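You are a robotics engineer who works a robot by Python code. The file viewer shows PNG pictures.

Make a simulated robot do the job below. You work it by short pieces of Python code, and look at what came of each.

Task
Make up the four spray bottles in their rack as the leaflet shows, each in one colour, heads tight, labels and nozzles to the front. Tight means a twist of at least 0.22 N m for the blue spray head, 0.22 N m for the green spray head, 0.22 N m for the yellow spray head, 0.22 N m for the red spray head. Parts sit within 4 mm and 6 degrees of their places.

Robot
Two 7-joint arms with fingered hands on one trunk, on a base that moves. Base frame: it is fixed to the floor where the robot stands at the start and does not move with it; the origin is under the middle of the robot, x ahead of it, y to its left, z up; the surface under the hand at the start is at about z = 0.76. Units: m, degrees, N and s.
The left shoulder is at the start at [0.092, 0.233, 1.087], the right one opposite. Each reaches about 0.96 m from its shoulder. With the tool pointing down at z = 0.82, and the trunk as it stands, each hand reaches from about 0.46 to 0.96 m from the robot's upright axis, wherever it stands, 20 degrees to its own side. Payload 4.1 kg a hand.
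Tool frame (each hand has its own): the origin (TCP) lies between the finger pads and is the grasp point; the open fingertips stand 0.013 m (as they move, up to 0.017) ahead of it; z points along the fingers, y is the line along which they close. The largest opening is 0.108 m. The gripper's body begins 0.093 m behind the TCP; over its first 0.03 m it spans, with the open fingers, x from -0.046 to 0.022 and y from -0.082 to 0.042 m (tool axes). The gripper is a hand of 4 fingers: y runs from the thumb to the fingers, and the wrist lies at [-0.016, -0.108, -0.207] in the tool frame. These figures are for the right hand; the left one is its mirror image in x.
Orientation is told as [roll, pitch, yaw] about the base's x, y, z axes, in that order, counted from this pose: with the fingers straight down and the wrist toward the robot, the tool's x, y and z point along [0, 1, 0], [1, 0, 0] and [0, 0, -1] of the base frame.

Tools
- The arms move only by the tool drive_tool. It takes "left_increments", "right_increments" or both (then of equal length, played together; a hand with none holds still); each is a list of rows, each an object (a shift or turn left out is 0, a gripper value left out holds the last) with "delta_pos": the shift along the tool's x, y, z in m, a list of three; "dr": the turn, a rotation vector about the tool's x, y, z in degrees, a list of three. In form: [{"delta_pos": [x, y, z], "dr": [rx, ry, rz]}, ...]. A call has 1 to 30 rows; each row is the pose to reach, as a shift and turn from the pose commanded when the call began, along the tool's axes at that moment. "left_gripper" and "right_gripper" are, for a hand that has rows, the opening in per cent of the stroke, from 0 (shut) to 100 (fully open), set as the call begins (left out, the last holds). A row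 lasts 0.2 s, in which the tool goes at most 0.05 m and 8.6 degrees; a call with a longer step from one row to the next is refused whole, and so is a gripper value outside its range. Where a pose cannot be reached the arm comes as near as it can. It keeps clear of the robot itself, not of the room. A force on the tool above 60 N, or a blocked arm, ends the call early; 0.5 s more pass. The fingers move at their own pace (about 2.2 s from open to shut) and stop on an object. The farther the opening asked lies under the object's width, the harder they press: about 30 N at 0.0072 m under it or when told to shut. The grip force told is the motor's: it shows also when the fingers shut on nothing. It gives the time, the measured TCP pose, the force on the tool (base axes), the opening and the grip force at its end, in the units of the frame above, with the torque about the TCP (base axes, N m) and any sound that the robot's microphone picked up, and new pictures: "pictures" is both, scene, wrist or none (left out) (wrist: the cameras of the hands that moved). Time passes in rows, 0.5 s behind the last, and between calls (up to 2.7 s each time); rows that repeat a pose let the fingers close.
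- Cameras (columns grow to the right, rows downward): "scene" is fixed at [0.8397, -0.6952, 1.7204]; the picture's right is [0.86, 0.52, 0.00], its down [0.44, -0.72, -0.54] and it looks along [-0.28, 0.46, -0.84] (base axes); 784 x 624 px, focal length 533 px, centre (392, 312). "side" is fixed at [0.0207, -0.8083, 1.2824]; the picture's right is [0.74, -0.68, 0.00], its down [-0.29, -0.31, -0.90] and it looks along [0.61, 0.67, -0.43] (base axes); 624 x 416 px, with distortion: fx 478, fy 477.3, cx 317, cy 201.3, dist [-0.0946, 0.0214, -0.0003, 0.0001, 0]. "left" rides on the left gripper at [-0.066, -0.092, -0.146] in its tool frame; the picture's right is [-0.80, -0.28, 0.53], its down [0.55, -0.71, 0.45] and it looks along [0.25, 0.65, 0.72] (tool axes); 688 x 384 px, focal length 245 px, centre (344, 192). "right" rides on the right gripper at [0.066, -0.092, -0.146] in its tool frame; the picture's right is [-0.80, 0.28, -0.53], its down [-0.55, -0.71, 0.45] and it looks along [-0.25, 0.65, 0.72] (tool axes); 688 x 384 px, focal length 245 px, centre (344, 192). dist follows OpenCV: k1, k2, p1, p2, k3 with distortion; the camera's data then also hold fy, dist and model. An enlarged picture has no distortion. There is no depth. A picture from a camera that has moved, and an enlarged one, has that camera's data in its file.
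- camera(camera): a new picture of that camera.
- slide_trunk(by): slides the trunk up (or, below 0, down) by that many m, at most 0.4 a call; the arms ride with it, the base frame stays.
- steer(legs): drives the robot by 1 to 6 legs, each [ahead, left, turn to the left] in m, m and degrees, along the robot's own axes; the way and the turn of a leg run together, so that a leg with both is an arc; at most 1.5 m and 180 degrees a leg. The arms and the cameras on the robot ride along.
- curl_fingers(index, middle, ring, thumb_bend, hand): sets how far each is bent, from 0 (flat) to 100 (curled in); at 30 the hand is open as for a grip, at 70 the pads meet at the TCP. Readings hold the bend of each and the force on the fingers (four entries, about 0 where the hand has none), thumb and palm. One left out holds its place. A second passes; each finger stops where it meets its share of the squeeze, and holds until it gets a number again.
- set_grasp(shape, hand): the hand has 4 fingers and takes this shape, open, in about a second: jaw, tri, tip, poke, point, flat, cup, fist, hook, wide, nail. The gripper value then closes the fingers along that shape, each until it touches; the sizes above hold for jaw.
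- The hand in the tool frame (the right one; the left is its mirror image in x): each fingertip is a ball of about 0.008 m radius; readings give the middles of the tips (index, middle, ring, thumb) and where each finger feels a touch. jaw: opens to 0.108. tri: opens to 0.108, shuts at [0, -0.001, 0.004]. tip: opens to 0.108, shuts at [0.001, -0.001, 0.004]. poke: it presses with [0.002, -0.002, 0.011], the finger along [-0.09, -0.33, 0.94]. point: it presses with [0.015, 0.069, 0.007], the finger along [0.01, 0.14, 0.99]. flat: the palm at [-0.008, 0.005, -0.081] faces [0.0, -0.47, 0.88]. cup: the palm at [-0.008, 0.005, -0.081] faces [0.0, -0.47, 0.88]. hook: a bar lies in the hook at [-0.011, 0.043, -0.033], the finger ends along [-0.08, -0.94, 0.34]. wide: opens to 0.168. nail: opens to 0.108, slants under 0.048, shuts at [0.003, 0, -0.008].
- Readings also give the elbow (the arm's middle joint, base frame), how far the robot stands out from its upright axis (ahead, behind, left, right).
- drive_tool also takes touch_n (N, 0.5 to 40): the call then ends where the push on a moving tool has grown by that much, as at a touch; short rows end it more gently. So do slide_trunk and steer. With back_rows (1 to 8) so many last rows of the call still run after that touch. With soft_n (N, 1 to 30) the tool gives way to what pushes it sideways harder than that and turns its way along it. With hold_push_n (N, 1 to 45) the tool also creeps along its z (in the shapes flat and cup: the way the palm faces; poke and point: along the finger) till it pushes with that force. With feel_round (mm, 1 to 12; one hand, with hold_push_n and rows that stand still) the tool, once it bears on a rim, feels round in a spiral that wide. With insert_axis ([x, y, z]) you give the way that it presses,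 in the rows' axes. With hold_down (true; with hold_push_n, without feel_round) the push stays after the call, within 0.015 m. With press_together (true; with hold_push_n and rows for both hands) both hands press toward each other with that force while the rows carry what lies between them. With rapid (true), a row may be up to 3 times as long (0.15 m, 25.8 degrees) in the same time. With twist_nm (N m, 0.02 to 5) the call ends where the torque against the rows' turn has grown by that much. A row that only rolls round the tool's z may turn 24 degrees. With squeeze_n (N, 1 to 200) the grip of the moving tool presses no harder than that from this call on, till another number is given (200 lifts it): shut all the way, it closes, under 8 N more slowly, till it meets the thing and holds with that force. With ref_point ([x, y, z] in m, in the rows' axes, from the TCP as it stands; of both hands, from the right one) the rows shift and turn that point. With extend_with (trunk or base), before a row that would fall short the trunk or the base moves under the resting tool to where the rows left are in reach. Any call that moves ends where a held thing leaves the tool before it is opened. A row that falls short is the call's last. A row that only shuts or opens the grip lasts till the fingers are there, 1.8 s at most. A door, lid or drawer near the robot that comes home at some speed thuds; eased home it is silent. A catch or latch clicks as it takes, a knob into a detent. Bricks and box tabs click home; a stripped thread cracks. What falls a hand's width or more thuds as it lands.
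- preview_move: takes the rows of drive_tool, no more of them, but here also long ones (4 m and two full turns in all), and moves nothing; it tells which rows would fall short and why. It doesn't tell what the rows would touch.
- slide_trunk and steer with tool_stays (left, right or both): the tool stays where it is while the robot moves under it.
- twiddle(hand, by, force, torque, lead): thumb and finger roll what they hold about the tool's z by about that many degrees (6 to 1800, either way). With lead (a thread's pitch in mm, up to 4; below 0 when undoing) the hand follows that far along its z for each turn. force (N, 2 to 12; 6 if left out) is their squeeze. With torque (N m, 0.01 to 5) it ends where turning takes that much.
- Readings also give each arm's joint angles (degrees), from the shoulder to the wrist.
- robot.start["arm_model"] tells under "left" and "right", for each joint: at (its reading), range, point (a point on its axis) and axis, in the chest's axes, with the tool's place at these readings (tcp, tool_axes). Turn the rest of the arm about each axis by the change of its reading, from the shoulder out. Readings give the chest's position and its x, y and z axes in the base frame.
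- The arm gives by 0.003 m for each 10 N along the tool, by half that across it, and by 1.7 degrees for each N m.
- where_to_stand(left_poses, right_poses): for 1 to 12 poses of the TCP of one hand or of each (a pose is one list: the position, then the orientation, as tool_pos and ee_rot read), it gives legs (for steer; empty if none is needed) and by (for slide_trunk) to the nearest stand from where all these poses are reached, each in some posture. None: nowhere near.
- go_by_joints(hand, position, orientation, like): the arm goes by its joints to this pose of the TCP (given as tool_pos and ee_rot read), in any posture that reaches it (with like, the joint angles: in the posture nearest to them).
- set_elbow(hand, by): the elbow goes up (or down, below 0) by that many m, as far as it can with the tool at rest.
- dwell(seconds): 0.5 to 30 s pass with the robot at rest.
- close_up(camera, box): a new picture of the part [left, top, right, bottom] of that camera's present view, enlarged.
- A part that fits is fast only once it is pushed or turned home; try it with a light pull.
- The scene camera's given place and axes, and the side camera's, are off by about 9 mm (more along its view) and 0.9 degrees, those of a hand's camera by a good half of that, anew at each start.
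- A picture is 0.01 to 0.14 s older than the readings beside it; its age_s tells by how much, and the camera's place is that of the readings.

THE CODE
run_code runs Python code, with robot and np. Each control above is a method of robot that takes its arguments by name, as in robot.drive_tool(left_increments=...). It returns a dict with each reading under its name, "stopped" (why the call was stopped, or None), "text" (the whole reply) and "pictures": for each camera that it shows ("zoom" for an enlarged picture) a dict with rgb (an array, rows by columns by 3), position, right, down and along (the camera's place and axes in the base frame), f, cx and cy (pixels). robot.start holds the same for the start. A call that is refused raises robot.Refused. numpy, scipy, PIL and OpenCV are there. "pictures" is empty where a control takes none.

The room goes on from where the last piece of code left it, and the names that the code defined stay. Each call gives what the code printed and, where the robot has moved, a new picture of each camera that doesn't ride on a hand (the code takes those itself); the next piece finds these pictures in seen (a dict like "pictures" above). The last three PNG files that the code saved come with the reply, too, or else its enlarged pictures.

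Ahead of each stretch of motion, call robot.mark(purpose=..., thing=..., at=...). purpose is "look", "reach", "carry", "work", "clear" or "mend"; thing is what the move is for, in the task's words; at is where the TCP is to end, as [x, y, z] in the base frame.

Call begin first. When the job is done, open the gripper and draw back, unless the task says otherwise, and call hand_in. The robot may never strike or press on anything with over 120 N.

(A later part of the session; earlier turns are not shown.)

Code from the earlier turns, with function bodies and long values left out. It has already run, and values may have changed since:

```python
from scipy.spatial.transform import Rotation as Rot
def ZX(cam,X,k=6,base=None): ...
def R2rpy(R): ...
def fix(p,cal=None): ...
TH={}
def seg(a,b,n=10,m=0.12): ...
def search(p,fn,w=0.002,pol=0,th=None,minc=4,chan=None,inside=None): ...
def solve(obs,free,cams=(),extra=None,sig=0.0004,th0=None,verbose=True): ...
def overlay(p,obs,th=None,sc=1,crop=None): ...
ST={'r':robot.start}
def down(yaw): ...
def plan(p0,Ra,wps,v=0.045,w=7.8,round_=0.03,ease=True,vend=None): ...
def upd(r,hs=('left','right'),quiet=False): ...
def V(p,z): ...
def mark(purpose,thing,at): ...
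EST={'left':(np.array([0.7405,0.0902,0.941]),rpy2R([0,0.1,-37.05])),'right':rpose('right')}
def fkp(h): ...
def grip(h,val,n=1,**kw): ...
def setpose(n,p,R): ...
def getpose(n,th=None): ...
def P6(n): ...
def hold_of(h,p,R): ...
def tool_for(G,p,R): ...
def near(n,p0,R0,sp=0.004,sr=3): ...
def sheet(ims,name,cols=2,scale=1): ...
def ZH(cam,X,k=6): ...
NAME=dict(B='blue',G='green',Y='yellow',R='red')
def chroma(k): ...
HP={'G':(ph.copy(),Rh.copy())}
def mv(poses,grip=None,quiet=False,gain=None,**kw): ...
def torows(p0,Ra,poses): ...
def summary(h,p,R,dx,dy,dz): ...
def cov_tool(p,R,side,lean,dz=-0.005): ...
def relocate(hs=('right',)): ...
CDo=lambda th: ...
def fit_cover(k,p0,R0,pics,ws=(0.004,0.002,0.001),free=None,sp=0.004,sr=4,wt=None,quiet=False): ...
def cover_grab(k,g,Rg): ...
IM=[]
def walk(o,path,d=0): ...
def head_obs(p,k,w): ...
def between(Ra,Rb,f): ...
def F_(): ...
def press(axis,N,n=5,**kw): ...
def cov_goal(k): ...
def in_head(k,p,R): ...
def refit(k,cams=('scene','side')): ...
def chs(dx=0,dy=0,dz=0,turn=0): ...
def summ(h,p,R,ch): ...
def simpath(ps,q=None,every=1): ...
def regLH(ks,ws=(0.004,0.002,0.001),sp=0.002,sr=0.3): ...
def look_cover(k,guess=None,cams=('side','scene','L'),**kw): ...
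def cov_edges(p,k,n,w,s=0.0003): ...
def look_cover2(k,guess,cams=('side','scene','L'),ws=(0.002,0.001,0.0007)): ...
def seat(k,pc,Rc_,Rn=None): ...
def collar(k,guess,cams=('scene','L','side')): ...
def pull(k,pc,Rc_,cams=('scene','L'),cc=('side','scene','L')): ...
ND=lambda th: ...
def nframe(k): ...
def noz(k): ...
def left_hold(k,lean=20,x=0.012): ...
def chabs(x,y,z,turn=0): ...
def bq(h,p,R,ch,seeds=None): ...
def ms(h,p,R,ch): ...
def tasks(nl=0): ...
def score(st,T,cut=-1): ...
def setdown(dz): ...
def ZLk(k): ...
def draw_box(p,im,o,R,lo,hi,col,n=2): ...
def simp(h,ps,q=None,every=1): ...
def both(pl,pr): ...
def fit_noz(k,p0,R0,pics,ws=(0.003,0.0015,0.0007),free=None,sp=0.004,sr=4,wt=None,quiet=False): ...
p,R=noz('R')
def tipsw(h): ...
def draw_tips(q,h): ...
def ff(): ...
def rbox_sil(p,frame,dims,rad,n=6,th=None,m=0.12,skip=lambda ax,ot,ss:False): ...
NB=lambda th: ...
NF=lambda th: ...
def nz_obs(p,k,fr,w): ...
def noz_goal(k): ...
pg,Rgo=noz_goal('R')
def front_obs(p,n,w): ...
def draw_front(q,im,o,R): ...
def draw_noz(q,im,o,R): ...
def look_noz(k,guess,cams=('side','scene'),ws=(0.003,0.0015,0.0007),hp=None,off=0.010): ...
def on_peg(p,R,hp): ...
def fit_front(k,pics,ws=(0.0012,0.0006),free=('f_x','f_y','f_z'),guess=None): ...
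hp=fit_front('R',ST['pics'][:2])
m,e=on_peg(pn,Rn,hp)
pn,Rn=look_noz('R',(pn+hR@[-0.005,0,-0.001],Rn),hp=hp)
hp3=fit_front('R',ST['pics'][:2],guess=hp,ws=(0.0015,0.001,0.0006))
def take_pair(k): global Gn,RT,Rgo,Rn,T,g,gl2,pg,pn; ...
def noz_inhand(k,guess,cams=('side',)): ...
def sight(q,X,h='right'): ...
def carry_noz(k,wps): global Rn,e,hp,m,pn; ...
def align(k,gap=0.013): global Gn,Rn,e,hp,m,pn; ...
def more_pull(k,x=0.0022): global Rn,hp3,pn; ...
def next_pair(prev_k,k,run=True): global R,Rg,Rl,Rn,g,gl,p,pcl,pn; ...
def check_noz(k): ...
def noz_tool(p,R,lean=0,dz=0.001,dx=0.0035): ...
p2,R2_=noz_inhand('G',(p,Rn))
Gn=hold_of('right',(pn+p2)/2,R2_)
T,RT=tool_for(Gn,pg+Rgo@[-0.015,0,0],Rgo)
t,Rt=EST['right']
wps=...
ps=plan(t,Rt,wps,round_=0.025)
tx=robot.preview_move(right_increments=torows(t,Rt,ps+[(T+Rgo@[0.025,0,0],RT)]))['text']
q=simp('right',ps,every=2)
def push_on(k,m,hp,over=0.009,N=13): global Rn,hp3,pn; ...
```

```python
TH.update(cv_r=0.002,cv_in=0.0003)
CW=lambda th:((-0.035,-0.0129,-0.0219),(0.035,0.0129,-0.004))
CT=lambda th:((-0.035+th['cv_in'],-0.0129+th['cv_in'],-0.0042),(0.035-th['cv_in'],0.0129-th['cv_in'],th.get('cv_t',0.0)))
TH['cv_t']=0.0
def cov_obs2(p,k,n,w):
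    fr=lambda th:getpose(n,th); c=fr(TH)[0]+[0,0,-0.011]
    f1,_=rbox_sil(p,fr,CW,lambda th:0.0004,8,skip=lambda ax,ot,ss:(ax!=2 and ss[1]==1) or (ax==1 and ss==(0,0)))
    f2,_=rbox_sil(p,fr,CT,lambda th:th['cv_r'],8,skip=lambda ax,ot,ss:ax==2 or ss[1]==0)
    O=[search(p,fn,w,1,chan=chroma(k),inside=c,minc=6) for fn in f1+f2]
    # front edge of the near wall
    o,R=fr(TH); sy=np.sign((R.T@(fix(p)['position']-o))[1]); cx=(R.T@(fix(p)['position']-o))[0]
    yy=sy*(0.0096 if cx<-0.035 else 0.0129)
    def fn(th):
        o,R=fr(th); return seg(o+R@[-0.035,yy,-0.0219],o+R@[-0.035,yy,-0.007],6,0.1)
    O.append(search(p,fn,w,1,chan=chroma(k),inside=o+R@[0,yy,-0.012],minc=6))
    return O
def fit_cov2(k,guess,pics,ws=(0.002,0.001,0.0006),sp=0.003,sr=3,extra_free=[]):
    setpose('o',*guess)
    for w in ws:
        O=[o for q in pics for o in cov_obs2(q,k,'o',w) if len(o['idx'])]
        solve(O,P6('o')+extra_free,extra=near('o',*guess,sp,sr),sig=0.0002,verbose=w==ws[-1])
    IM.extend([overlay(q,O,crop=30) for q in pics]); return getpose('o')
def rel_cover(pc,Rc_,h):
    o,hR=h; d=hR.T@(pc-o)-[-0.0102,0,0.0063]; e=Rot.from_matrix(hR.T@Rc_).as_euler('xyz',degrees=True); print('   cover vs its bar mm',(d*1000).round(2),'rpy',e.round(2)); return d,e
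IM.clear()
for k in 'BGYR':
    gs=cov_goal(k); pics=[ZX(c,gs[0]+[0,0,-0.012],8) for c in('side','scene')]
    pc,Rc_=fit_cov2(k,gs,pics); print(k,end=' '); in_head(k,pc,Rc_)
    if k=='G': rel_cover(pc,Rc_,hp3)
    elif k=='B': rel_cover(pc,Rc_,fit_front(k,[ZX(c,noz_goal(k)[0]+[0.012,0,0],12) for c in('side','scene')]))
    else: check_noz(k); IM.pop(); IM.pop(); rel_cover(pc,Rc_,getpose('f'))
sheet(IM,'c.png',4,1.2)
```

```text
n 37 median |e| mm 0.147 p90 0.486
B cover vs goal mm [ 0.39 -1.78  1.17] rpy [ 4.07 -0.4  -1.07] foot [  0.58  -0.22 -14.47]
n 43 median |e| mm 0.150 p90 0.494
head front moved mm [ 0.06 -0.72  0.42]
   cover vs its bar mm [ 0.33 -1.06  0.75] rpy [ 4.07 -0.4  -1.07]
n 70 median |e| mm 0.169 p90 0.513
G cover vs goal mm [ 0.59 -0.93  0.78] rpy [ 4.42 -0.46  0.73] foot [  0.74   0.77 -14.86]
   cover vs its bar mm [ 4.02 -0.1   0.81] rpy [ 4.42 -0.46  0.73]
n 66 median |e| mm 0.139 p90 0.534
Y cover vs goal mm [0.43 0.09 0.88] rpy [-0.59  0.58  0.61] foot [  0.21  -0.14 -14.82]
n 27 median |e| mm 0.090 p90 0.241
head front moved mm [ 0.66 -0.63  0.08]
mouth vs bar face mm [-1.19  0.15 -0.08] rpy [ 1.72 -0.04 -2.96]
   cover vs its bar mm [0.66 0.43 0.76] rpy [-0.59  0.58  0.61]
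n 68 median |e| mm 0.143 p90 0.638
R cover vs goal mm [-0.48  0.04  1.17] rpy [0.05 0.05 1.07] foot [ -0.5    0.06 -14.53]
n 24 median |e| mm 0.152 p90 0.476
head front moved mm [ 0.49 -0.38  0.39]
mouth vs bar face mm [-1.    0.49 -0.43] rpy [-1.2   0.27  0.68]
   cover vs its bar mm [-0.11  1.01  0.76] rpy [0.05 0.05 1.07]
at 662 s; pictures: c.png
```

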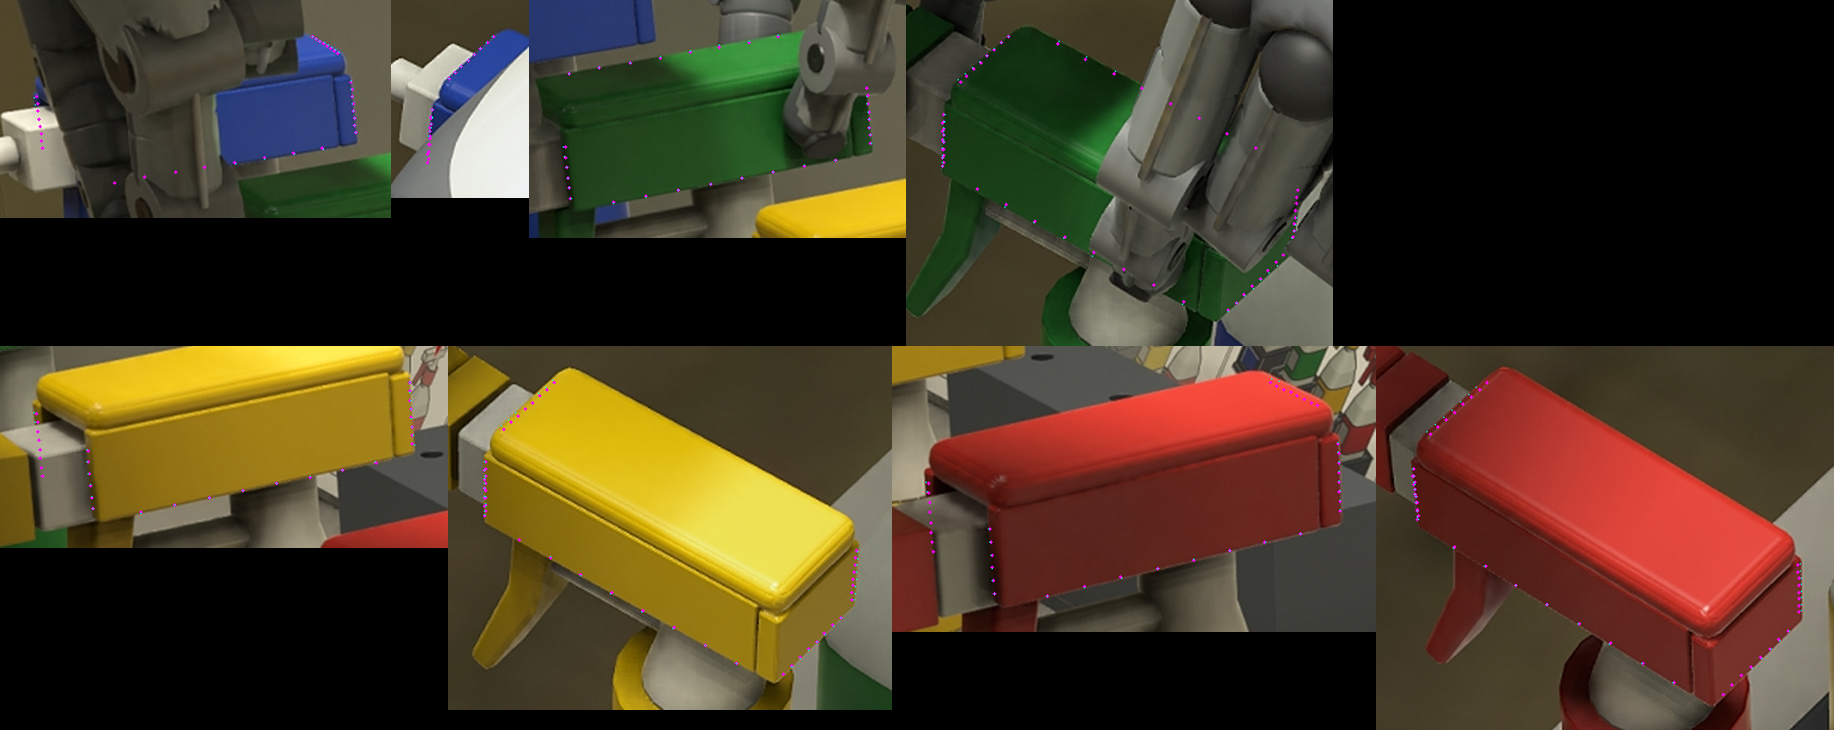

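```python
t,Rt=EST['right']; hR=hp[1]
def cov_tip(k,dz=0.0):
    p_,R_=cov_goal(k); Rt_=R_@down(90-1.5)
    return p_+R_@[0,0,-0.010+dz]-Rt_@[0,-0.001,0.0037],Rt_
mark('clear','green nozzle',t+[-0.01,0,0.03])
r=mv({'right':[(t+hR@[0.0018,0,0],Rt),(t+hR@[0.0033,0,0],Rt)]},gain=0,quiet=True); ff()
t,Rt=EST['right']; g,Rg=cov_tip('R')
a0=t+hR@[-0.012,-0.004,0.032]
w=[(a0,Rt),(a0+hR@[0.003,-0.05,0.02],between(Rt,Rg,0.2)),(g+[-0.005,0.03,0.048],Rg),(g+[0,0,0.03],Rg)]
ps=plan(t,Rt,w,round_=0.02); tx=robot.preview_move(right_increments=torows(t,Rt,ps+[(g,Rg)]))['text']; print(tx[:60]); simp('right',ps+[(g,Rg)],every=3); assert tx.startswith('every')
grip('right',30,n=2,quiet=True)
mark('mend','red cover',g)
r=mv({'right':ps},{'right':39})
IM.clear(); sheet(check_noz('G'),'a.png',4,0.62); hG=getpose('f'); IM.clear()
gs=cov_goal('G'); pics=[ZX(c,gs[0]+[0,0,-0.012],8) for c in('side','scene')]
pc,Rc_=fit_cov2('G',gs,pics); in_head('G',pc,Rc_); rel_cover(pc,Rc_,hG); ff()
sheet(pics+IM,'b.png',2,1)
```

```text
left tips [[-0.0004, 0.0175, 0.0039], [0.0014, -0.019, 0.0024]] ff [12.6, 0.0, 0.0, 0.0, 12.5, 0.0] w 0.0234 F [0.8, -0.4, 0.7] T [0.02, 0.01, -0.02]
  right tips [[0.0007, 0.0122, 0.0037], [0.0004, -0.0158, 0.0028]] ff [13.7, 0.0, 0.1, 0.0, 14.4, 0.0] w 0.0126 F [-0.4, 0.1, -0.2] T [-0.03, 0.02, 0.06]
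every row is in reach
right fingertips at the last pose, as 
r [0.447 0.053 1.024] [ 49.   2. -70.  95.  28. -69.  31.] 0.0 [ 0.45 -0.39  1.17] 0.109
r [ 0.444 -0.041  1.06 ] [ 46.  14. -68. 116.  30. -76.  32.] 0.0 [ 0.47 -0.47  1.16] 0.145
r [ 0.466 -0.157  1.058] [ 39.  31. -64. 129.  35. -74.  27.] 0.0 [ 0.47 -0.59  1.17] 0.142
r [ 0.472 -0.191  1.012] [ 33.  36. -65. 128.  33. -67.  22.] 0.0 [ 0.45 -0.64  1.16] 0.108
right pos [ 0.4698 -0.1913  1.0415] rot [0.1, 0.0, 80.4] F [0.4, 0.1, 0.3] T [-0.01, 0.03, -0.01] w 0.0417 gf 0.0 ff [0.0, 0.0, 0.0, 0.0, 0.0, 0.0]
t 667.9 stopped: None ["right joints allow a turn about the tool's z of: [80.0, -230.0]"]
  est [ 0.4712 -0.1919  1.0415] [ 0.04 -0.01 80.49] meas-tgt [-2.6 -1.  -0.1] fk-est [-2.2  1.  -0.6] q [35.8, 35.9, -63.9, 131.6, 34.3, -70.6, 24.6]
n 25 median |e| mm 0.108 p90 0.381
head front moved mm [ 0.17 -0.25  0.01]
mouth vs bar face mm [-0.69  0.27 -0.08] rpy [-0.34  0.4   0.12]
n 60 median |e| mm 0.086 p90 0.468
cover vs goal mm [0.97 0.22 0.96] rpy [-0.72  1.71  0.25] foot [  0.31  -0.06 -14.73]
   cover vs its bar mm [1.08 0.72 0.84] rpy [-0.72  1.71  0.25]
  left tips [[-0.001, 0.019, 0.0047], [0.0014, -0.0202, 0.0031]] ff [13.5, 0.1, 0.0, 0.0, 13.2, 0.0] w 0.0241 F [0.3, -0.3, 0.5] T [-0.01, 0.0, 0.02]
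  right tips [[-0.0002, 0.0295, 0.0037], [-0.0017, -0.0292, 0.0033]] ff [0.0, 0.0, 0.0, 0.0, 0.0, 0.0] w 0.0417 F [0.4, 0.1, 0.3] T [-0.01, 0.03, -0.01]
at 668 s; pictures: scene, side, a.png, b.png
```

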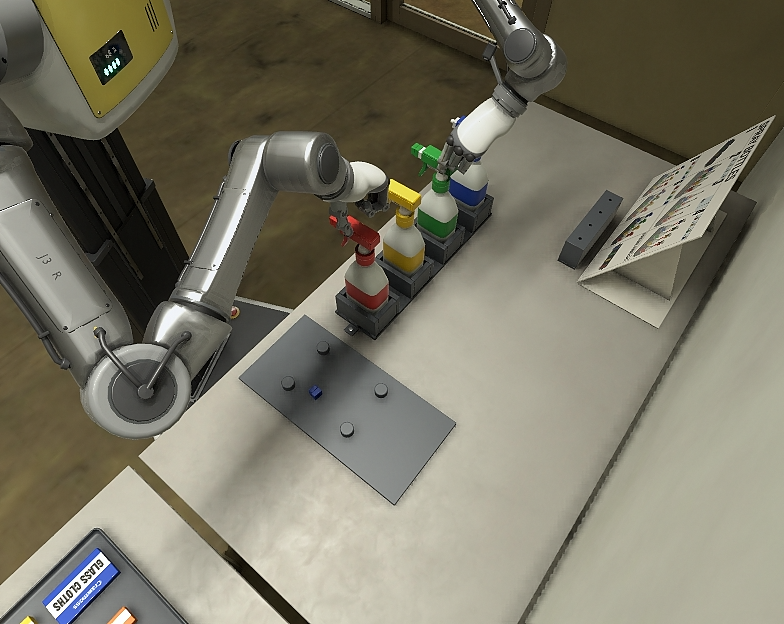

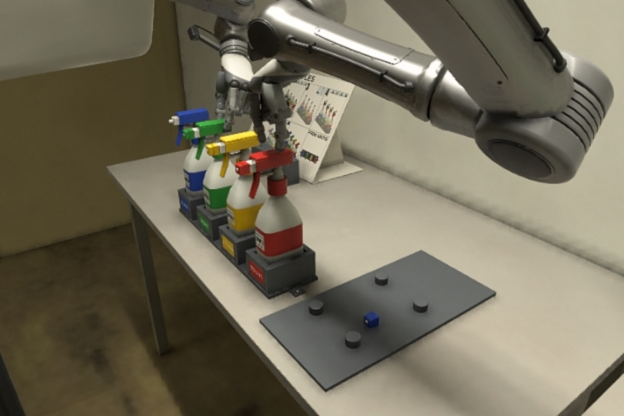

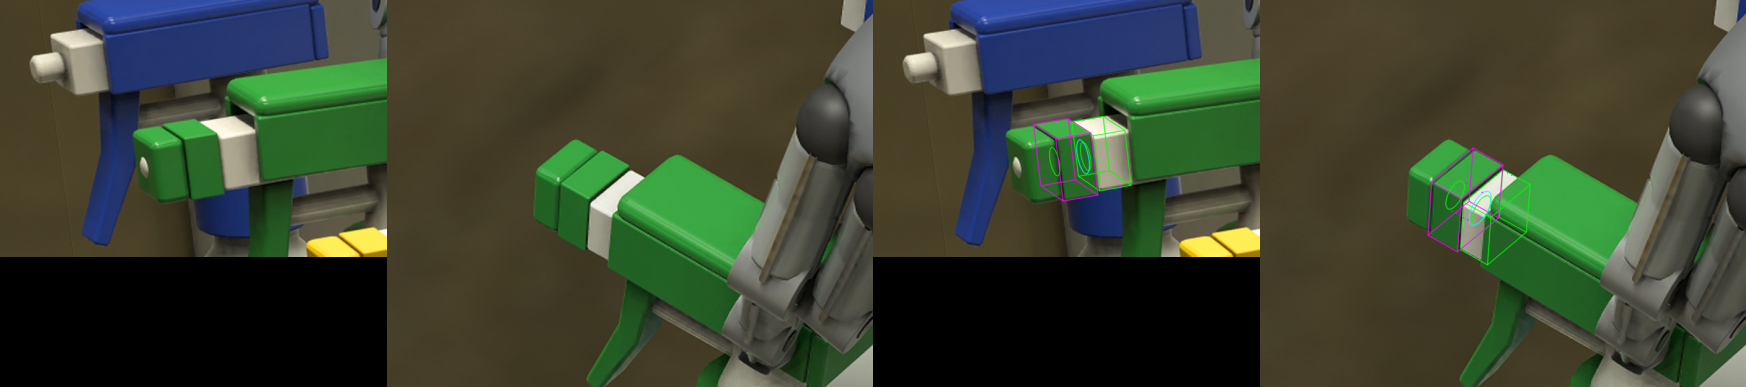

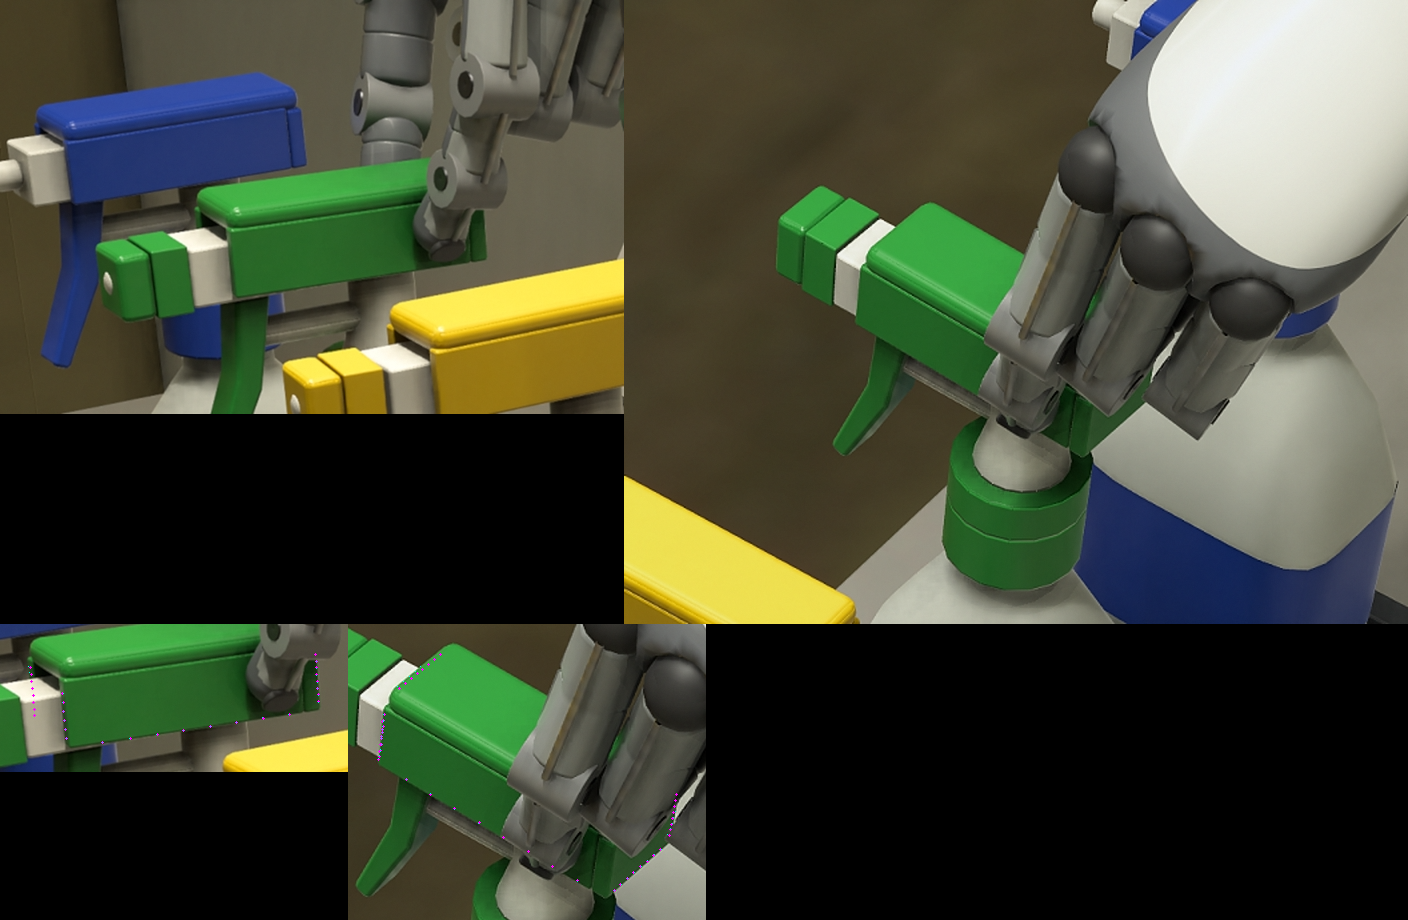

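```python
IM.clear(); TH['cv_t']=0.001
pc,Rc_=fit_cov2('G',(pc,Rc_),pics,ws=(0.0015,0.001,0.0006),extra_free=['cv_t'])
print({k:TH[k] for k in('cv_t','cv_r','cv_in')}); in_head('G',pc,Rc_)
tl,Rtl=EST['left']; mark('mend','green cover',tl)
r=mv({'left':[(tl+[0,0,z],Rtl) for z in(0.004,0.010,0.016,0.0195)]},gain=0); ff()
def look2(k,gs,h=None):
    pics=[ZX(c,gs[0]+[0,0,-0.012],8) for c in('side','scene')]
    pc,Rc_=fit_cov2(k,gs,pics,ws=(0.003,0.0015,0.001,0.0006)); in_head(k,pc,Rc_); ST['pics']=pics
    if h is not None: rel_cover(pc,Rc_,h)
    return pc,Rc_
pc,Rc_=look2('G',(pc+[0,0,0.0195],Rc_),hG); collar('G',HP['G'],('scene',))
sheet(ST['pics']+IM[:4],'b.png',2,1)
```

```text
n 74 median |e| mm 0.063 p90 0.313
{'cv_t': np.float64(0.001981139141973829), 'cv_r': 0.002, 'cv_in': 0.0003}
cover vs goal mm [0.97 0.24 0.89] rpy [-0.71  1.56  0.26] foot [  0.38  -0.03 -14.8 ]
left pos [0.5254 0.0427 1.0303] rot [-20.0, 0.2, -98.7] F [-0.2, 0.3, 0.0] T [-0.01, 0.01, -0.01] w 0.0238 gf 13.9 ff [13.3, 0.0, 0.1, 0.1, 13.2, 0.0]
t 669.2 stopped: None ["left joints allow a turn about the tool's z of: [110.0, -220.0]"]
  est [0.5252 0.0422 1.0307] [-19.99   0.1  -98.85] meas-tgt [ 0.6  0.8 -0.9] fk-est [-1.4  1.3  2.3] q [68.3, 49.0, -80.1, 80.7, 126.0, -79.0, -72.8]
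  left tips [[-0.001, 0.019, 0.0047], [0.0014, -0.0202, 0.0031]] ff [13.3, 0.0, 0.1, 0.1, 13.2, 0.0] w 0.0238 F [-0.2, 0.3, 0.0] T [-0.01, 0.01, -0.01]
  right tips [[-0.0002, 0.0295, 0.0037], [-0.0017, -0.0292, 0.0033]] ff [0.0, 0.1, 0.0, 0.1, 0.0, 0.1] w 0.0417 F [0.0, -0.3, -0.4] T [-0.01, -0.04, 0.01]
n 73 median |e| mm 0.070 p90 0.211
cover vs goal mm [ 0.76  0.   19.29] rpy [-0.45  0.01  0.29] foot [ 0.75 -0.17  3.59]
   cover vs its bar mm [ 0.86  0.51 19.16] rpy [-0.45  0.01  0.29]
collar vs rest mm [-1.8   3.48 -3.73]
at 669 s; pictures: scene, side, b.png
```

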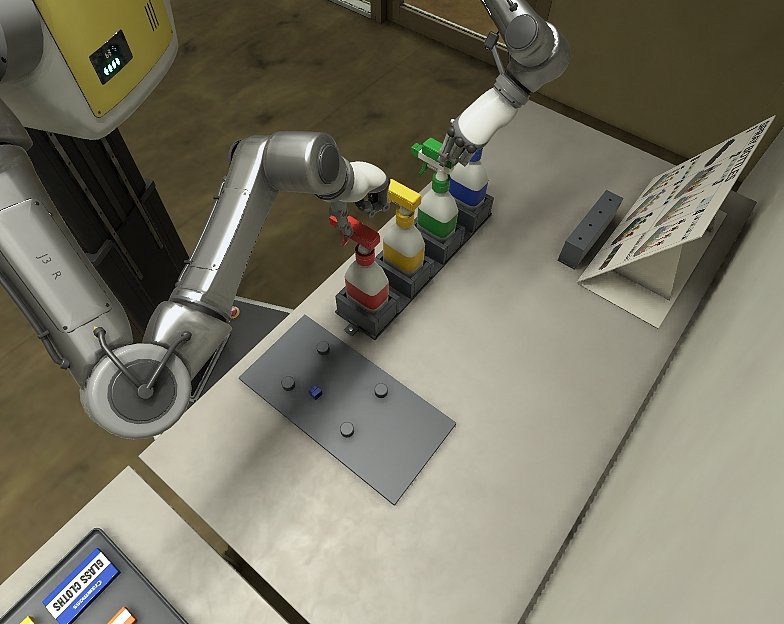

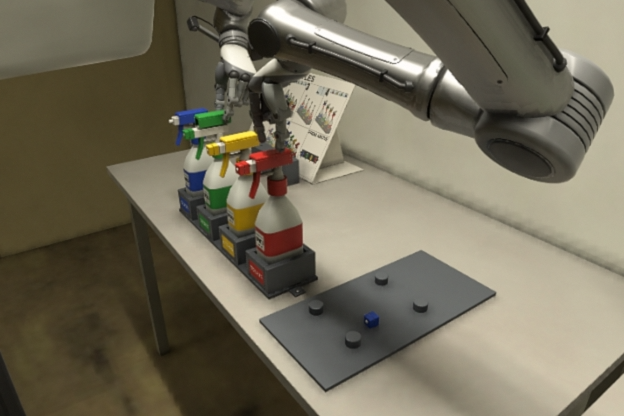

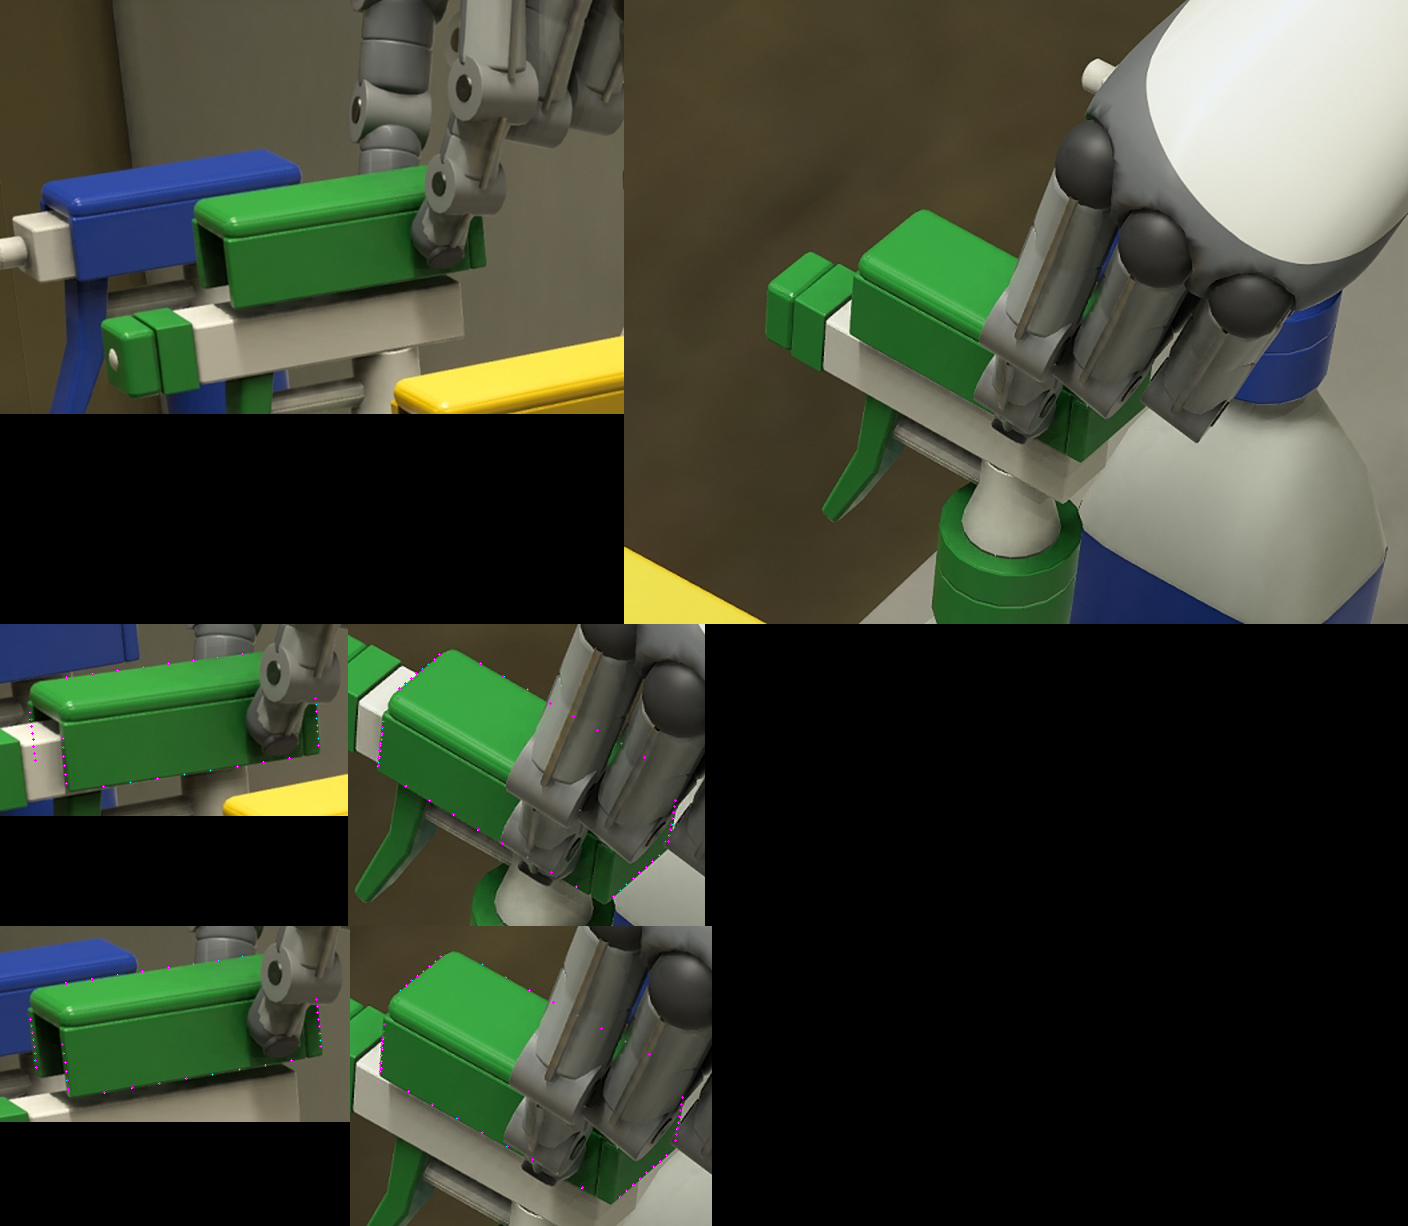

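```python
def reseat(h,k,pc,Rc_,hb):
    o,hR=hb; t,Rt=EST[h]; pg=o+hR@[-0.0102+0.0003,0,0.0063+0.0005]
    cor=pg-(pc+Rc_@[0,0,-0.014]); cor[2]=0; dz=pc[2]-pg[2]
    hs=[dz-0.001,0.016,0.013,0.010,0.007,0.004,0.002,0.0005,-0.001,-0.0025,-0.004,-0.0055]
    f0=fkp(h); r=mv({h:[(t+cor-[0,0,dz-x],Rt) for x in hs if x<dz]},touch_n=6,quiet=True); print(r['stopped']); ff()
    pc,Rc_=look2(k,(pc+fkp(h)-f0,Rc_),hb); return 'snap' in r['text'],pc,Rc_
def pull2(h,k,pc,Rc_,dz=0.0035):
    c0_=collar(k,HP[k],('scene','side') if k=='R' else ('scene','side')); n0=fit_noz(k,*NZP[k],[ZX(c,NZP[k][0],12) for c in('side','scene')],quiet=True)[0] if k in NZP else None
    t,Rt=EST[h]; r=mv({h:[(t+[0,0,z],Rt) for z in(dz*0.6,dz)]},gain=0,quiet=True); ff()
    c1=collar(k,(c0_+[0,0,0.0012],HP[k][1]),('scene','side'))
    n1=fit_noz(k,n0+[0,0,0.0012],NZP[k][1],[ZX(c,n0,12) for c in('side','scene')],quiet=True)[0]
    p3,R3=look2(k,(pc+[0,0,dz-0.0005],Rc_))
    print('collar rose %.1f nozzle rose %.1f cover rose %.1f'%(1000*(c1-c0_)[2],1000*(n1-n0)[2],1000*(p3-pc)[2])); return (n1-n0)[2],p3,R3
NZP={k:noz_goal(k) for k in 'GYR'}
IM.clear(); snap,pc,Rc_=reseat('left','G',pc,Rc_,hG); print(snap)
if snap: rose,p3,R3=pull2('left','G',pc,Rc_)
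sheet(ST['pics']+IM[:8],'a.png',3,0.8)
```

```text
SOUND ['heard: snap']
stopped in row 12 (left hand): the force on the tool changed by as much as was asked; the commanded pose now lies on the row's line, as far along as the tool got
  left tips [[-0.001, 0.019, 0.0047], [0.0014, -0.0202, 0.0031]] ff [13.5, 0.0, 0.0, 0.0, 13.7, 0.0] w 0.024 F [0.0, -0.2, 1.7] T [0.06, -0.02, -0.03]
  right tips [[-0.0002, 0.0295, 0.0037], [-0.0017, -0.0292, 0.0033]] ff [0.0, 0.0, 0.1, 0.1, 0.1, 0.1] w 0.0417 F [0.1, 0.5, -0.3] T [0.01, 0.03, 0.01]
n 70 median |e| mm 0.070 p90 0.251
cover vs goal mm [ 0.45 -0.43 -0.37] rpy [-0.48  0.16  0.17] foot [  0.39  -0.62 -16.06]
   cover vs its bar mm [ 0.56  0.08 -0.49] rpy [-0.48  0.16  0.17]
True
collar vs rest mm [-0.34  0.02 -0.31]
  left tips [[-0.0011, 0.0187, 0.0038], [0.0014, -0.0202, 0.0031]] ff [12.5, 0.0, 0.0, 0.0, 12.7, 0.0] w 0.0239 F [-0.4, 0.8, -0.3] T [0.01, 0.01, 0.01]
  right tips [[-0.0002, 0.0295, 0.0037], [-0.0017, -0.0292, 0.0033]] ff [0.0, 0.1, 0.1, 0.0, 0.1, 0.0] w 0.0417 F [-0.1, 0.4, -0.8] T [0.04, 0.01, 0.0]
collar vs rest mm [-1.15 -0.11  1.85]
n 71 median |e| mm 0.077 p90 0.308
cover vs goal mm [-0.68 -0.64  1.8 ] rpy [-0.45 -0.17  0.  ] foot [ -0.62  -0.82 -13.9 ]
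collar rose 2.2 nozzle rose 1.7 cover rose 2.2
at 674 s; pictures: scene, side, a.png
```

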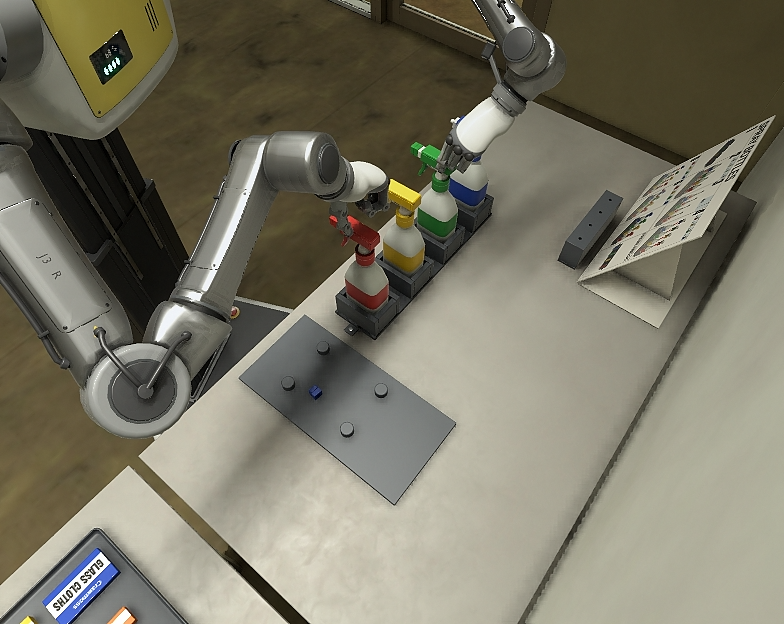

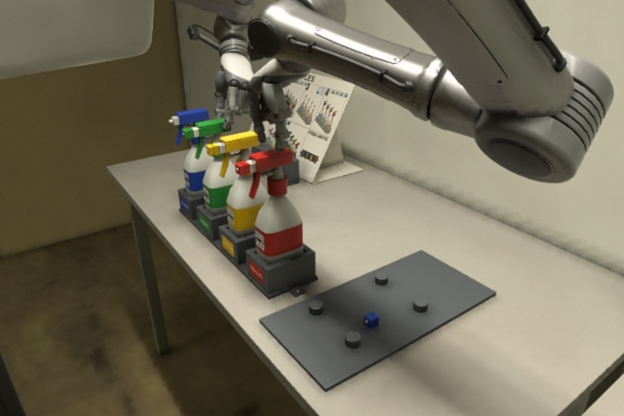

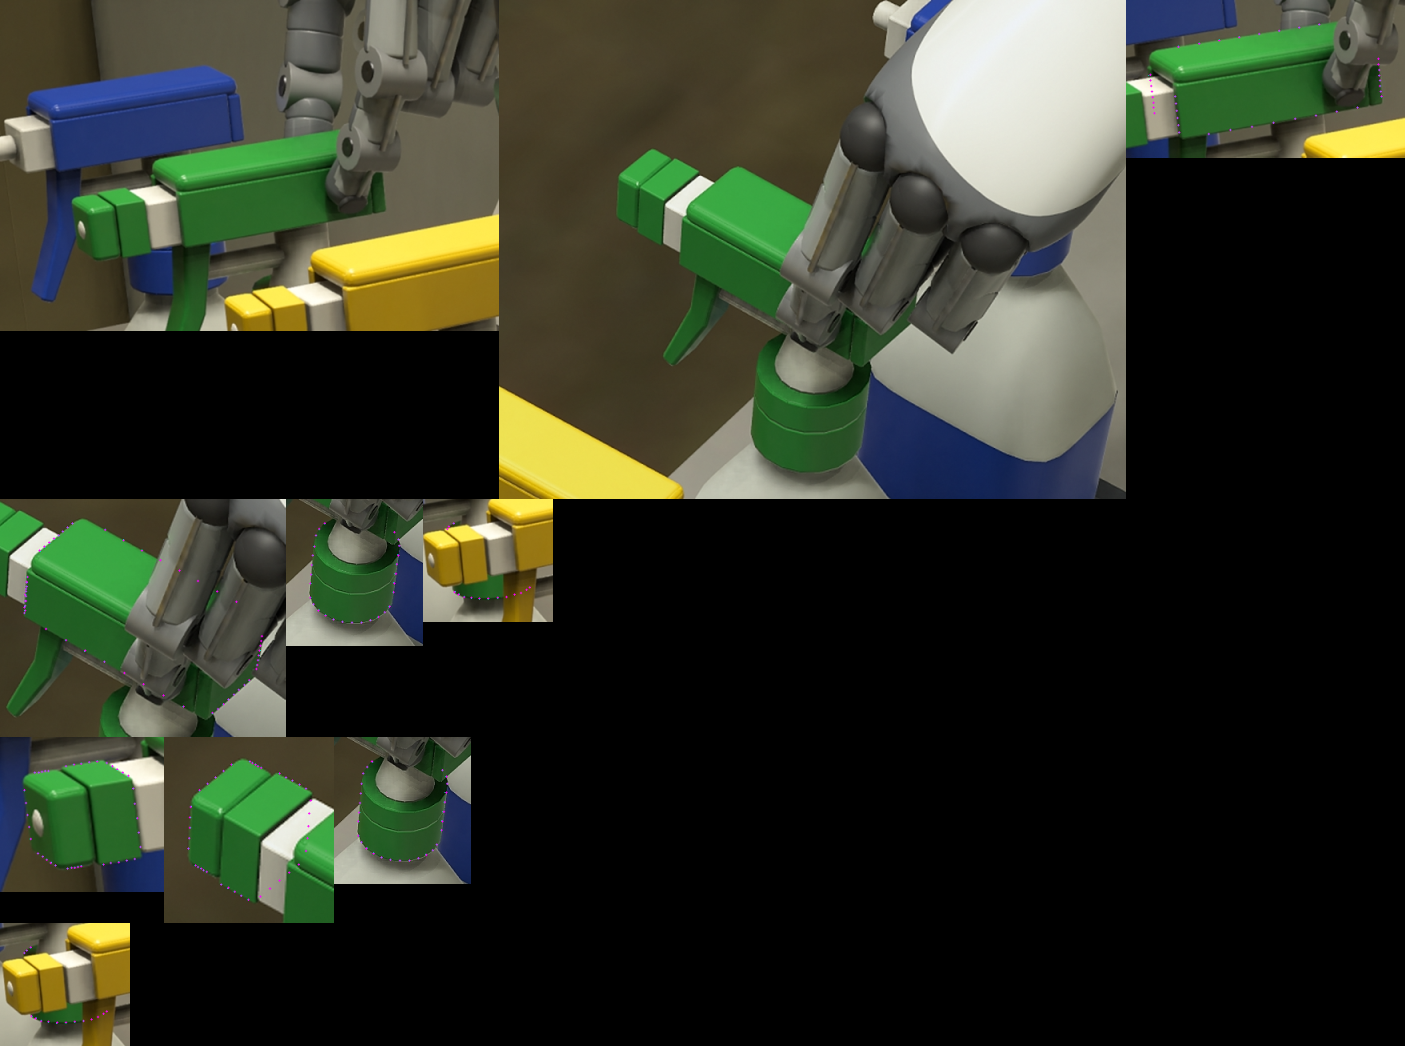

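```python
tl,Rtl=EST['left']; r=mv({'left':[(tl+[0.0005,0,-0.0018],Rtl),(tl+[0.001,0,-0.0033],Rtl)]},gain=0,quiet=True); ff()
IM.clear()
hR_=None
check_noz('R'); hRd=getpose('f'); IM.clear(); pcR,RcR=look2('R',cov_goal('R'),hRd)
c=ZH('right',pcR+[-0.01,0,-0.01],3); pr_,_=fit_cover('R',*cov_goal('R'),[c],free=['o_x','o_y','o_yaw'])
g,Rg=cov_tip('R'); g=g+0.7*V(pr_-cov_goal('R')[0],0); Rg=EST['right'][1]
def collar_hold(k,lean=20,z=-0.051):
    o=HP[k][0]; R_=cov_goal(k)[1]; Rt_=R_@Rot.from_euler('y',lean,degrees=True).as_matrix()@down(-90)
    return o+[0,0,z]-Rt_@[0,-0.001,0.0037],Rt_
gl,Rl=collar_hold('B'); tl,Rtl=EST['left']
hov=gl+Rl@[0,0,-0.105]
pl=plan(tl,Rtl,[(tl+[0.004,0,0.045],Rtl),(hov,Rl)],v=0.03,round_=0.015); pr=plan(*EST['right'],[(g,Rg)],v=0.015)
tx=both(pl+[(gl+Rl@[0,0,-0.05],Rl),(gl,Rl)],pr); print(tx[:200]); simp('left',pl+[(gl+Rl@[0,0,-0.05],Rl),(gl,Rl)],every=3); print(hov)
mark('clear','green cover',tl+[0.004,0,0.045])
grip('left',39,n=2,quiet=True)
mark('mend','red cover',g)
r=mv({'left':pl,'right':pr},quiet=True)
r=mv({'right':[EST['right']]*3},{'right':0},squeeze_n=14,quiet=True); ff()
if r['right_finger forces'][4]<6: r=upd(robot.dwell(seconds=0.5),quiet=True); ff()
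pcR,RcR=look2('R',(pcR,RcR),hRd)
rose,p3,R3=pull2('right','R',pcR,RcR,0.004)
sheet(ST['pics']+IM[:5],'a.png',3,0.8)
```

```text
left tips [[-0.0011, 0.0187, 0.0038], [0.0014, -0.0202, 0.0031]] ff [12.4, 0.0, 0.0, 0.0, 12.8, 0.1] w 0.0241 F [0.0, 0.3, -0.4] T [0.0, 0.02, 0.03]
  right tips [[-0.0002, 0.0295, 0.0037], [-0.0017, -0.0292, 0.0033]] ff [0.0, 0.0, 0.0, 0.0, 0.1, 0.0] w 0.0417 F [0.1, 0.2, 0.2] T [-0.02, -0.01, 0.0]
n 14 median |e| mm 0.048 p90 0.246
head front moved mm [ 0.95  0.17 -0.18]
mouth vs bar face mm [-1.46 -0.08  0.14] rpy [-0.55  0.25  0.54]
n 72 median |e| mm 0.153 p90 0.308
cover vs goal mm [-0.32  0.53  0.74] rpy [-1.03  0.74  1.26] foot [ -0.6    0.13 -14.96]
   cover vs its bar mm [-0.33  0.95  0.77] rpy [-1.03  0.74  1.26]
n 16 median |e| mm 0.124 p90 0.502
cover [ 0.4741 -0.1919  1.0178] rpy [ 0.    0.   -6.96] vs guess [1.9 0.5 0. ]
every row is in reach
left fingertips at the last pose, as now bent (base frame): [[0.524, 0.145, 0.96], [0.56, 0.161, 1.02], [0.579, 0.16, 1.021], [0.531, 0.182, 0.96]]
right fingertips at the last p
l [0.527 0.041 1.023] [ 67.  47. -80.  79. 125. -79. -73.] 0.0 [0.33 0.21 1.36] 0.105
l [0.542 0.082 1.058] [ 70.  49. -78.  73. 127. -86. -77.] 0.0 [0.33 0.22 1.37] 0.135
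l [0.562 0.149 1.062] [ 70.  45. -76.  55. 126. -95. -87.] 0.0 [0.34 0.2  1.37] 0.152
l [0.529 0.162 0.964] [ 63.  42. -78.  50. 123. -91. -95.] 0.0 [0.33 0.19 1.31] 0.061
[0.5646 0.157  1.0625]
  left tips [[-0.0003, 0.0293, 0.0043], [0.001, -0.0303, 0.0038]] ff [0.1, 0.0, 0.0, 0.0, 0.1, 0.0] w 0.0431 F [0.7, 0.1, 0.0] T [0.0, 0.01, -0.02]
  right tips [[-0.0001, 0.0174, 0.0049], [-0.0015, -0.0211, 0.0024]] ff [13.9, 0.0, 0.0, 0.0, 13.9, 0.0] w 0.0197 F [0.0, -0.7, -0.5] T [0.0, 0.01, 0.03]
n 62 median |e| mm 0.163 p90 0.340
cover vs goal mm [-0.38  1.06  1.11] rpy [-0.68  1.02  0.55] foot [ -0.77   0.8  -14.58]
   cover vs its bar mm [-0.38  1.48  1.14] rpy [-0.68  1.02  0.55]
collar vs rest mm [-0.61  0.76 -0.16]
  left tips [[-0.0003, 0.0293, 0.0043], [0.001, -0.0303, 0.0038]] ff [0.0, 0.0, 0.1, 0.0, 0.0, 0.0] w 0.0431 F [0.7, 0.1, 0.3] T [0.02, 0.01, 0.01]
  right tips [[-0.0001, 0.0174, 0.0049], [-0.0009, -0.0198, 0.0033]] ff [13.9, 0.0, 0.1, 0.1, 14.1, 0.0] w 0.019 F [-1.1, -0.5, -1.0] T [0.01, -0.02, -0.01]
collar vs rest mm [-0.63  0.73 -0.31]
n 68 median |e| mm 0.144 p90 0.361
cover vs goal mm [-0.44  0.97  5.35] rpy [-1.    0.66  0.34] foot [ -0.69   0.58 -10.35]
collar rose -0.1 nozzle rose -0.1 cover rose 4.2
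at 681 s; pictures: scene, side, a.png
```

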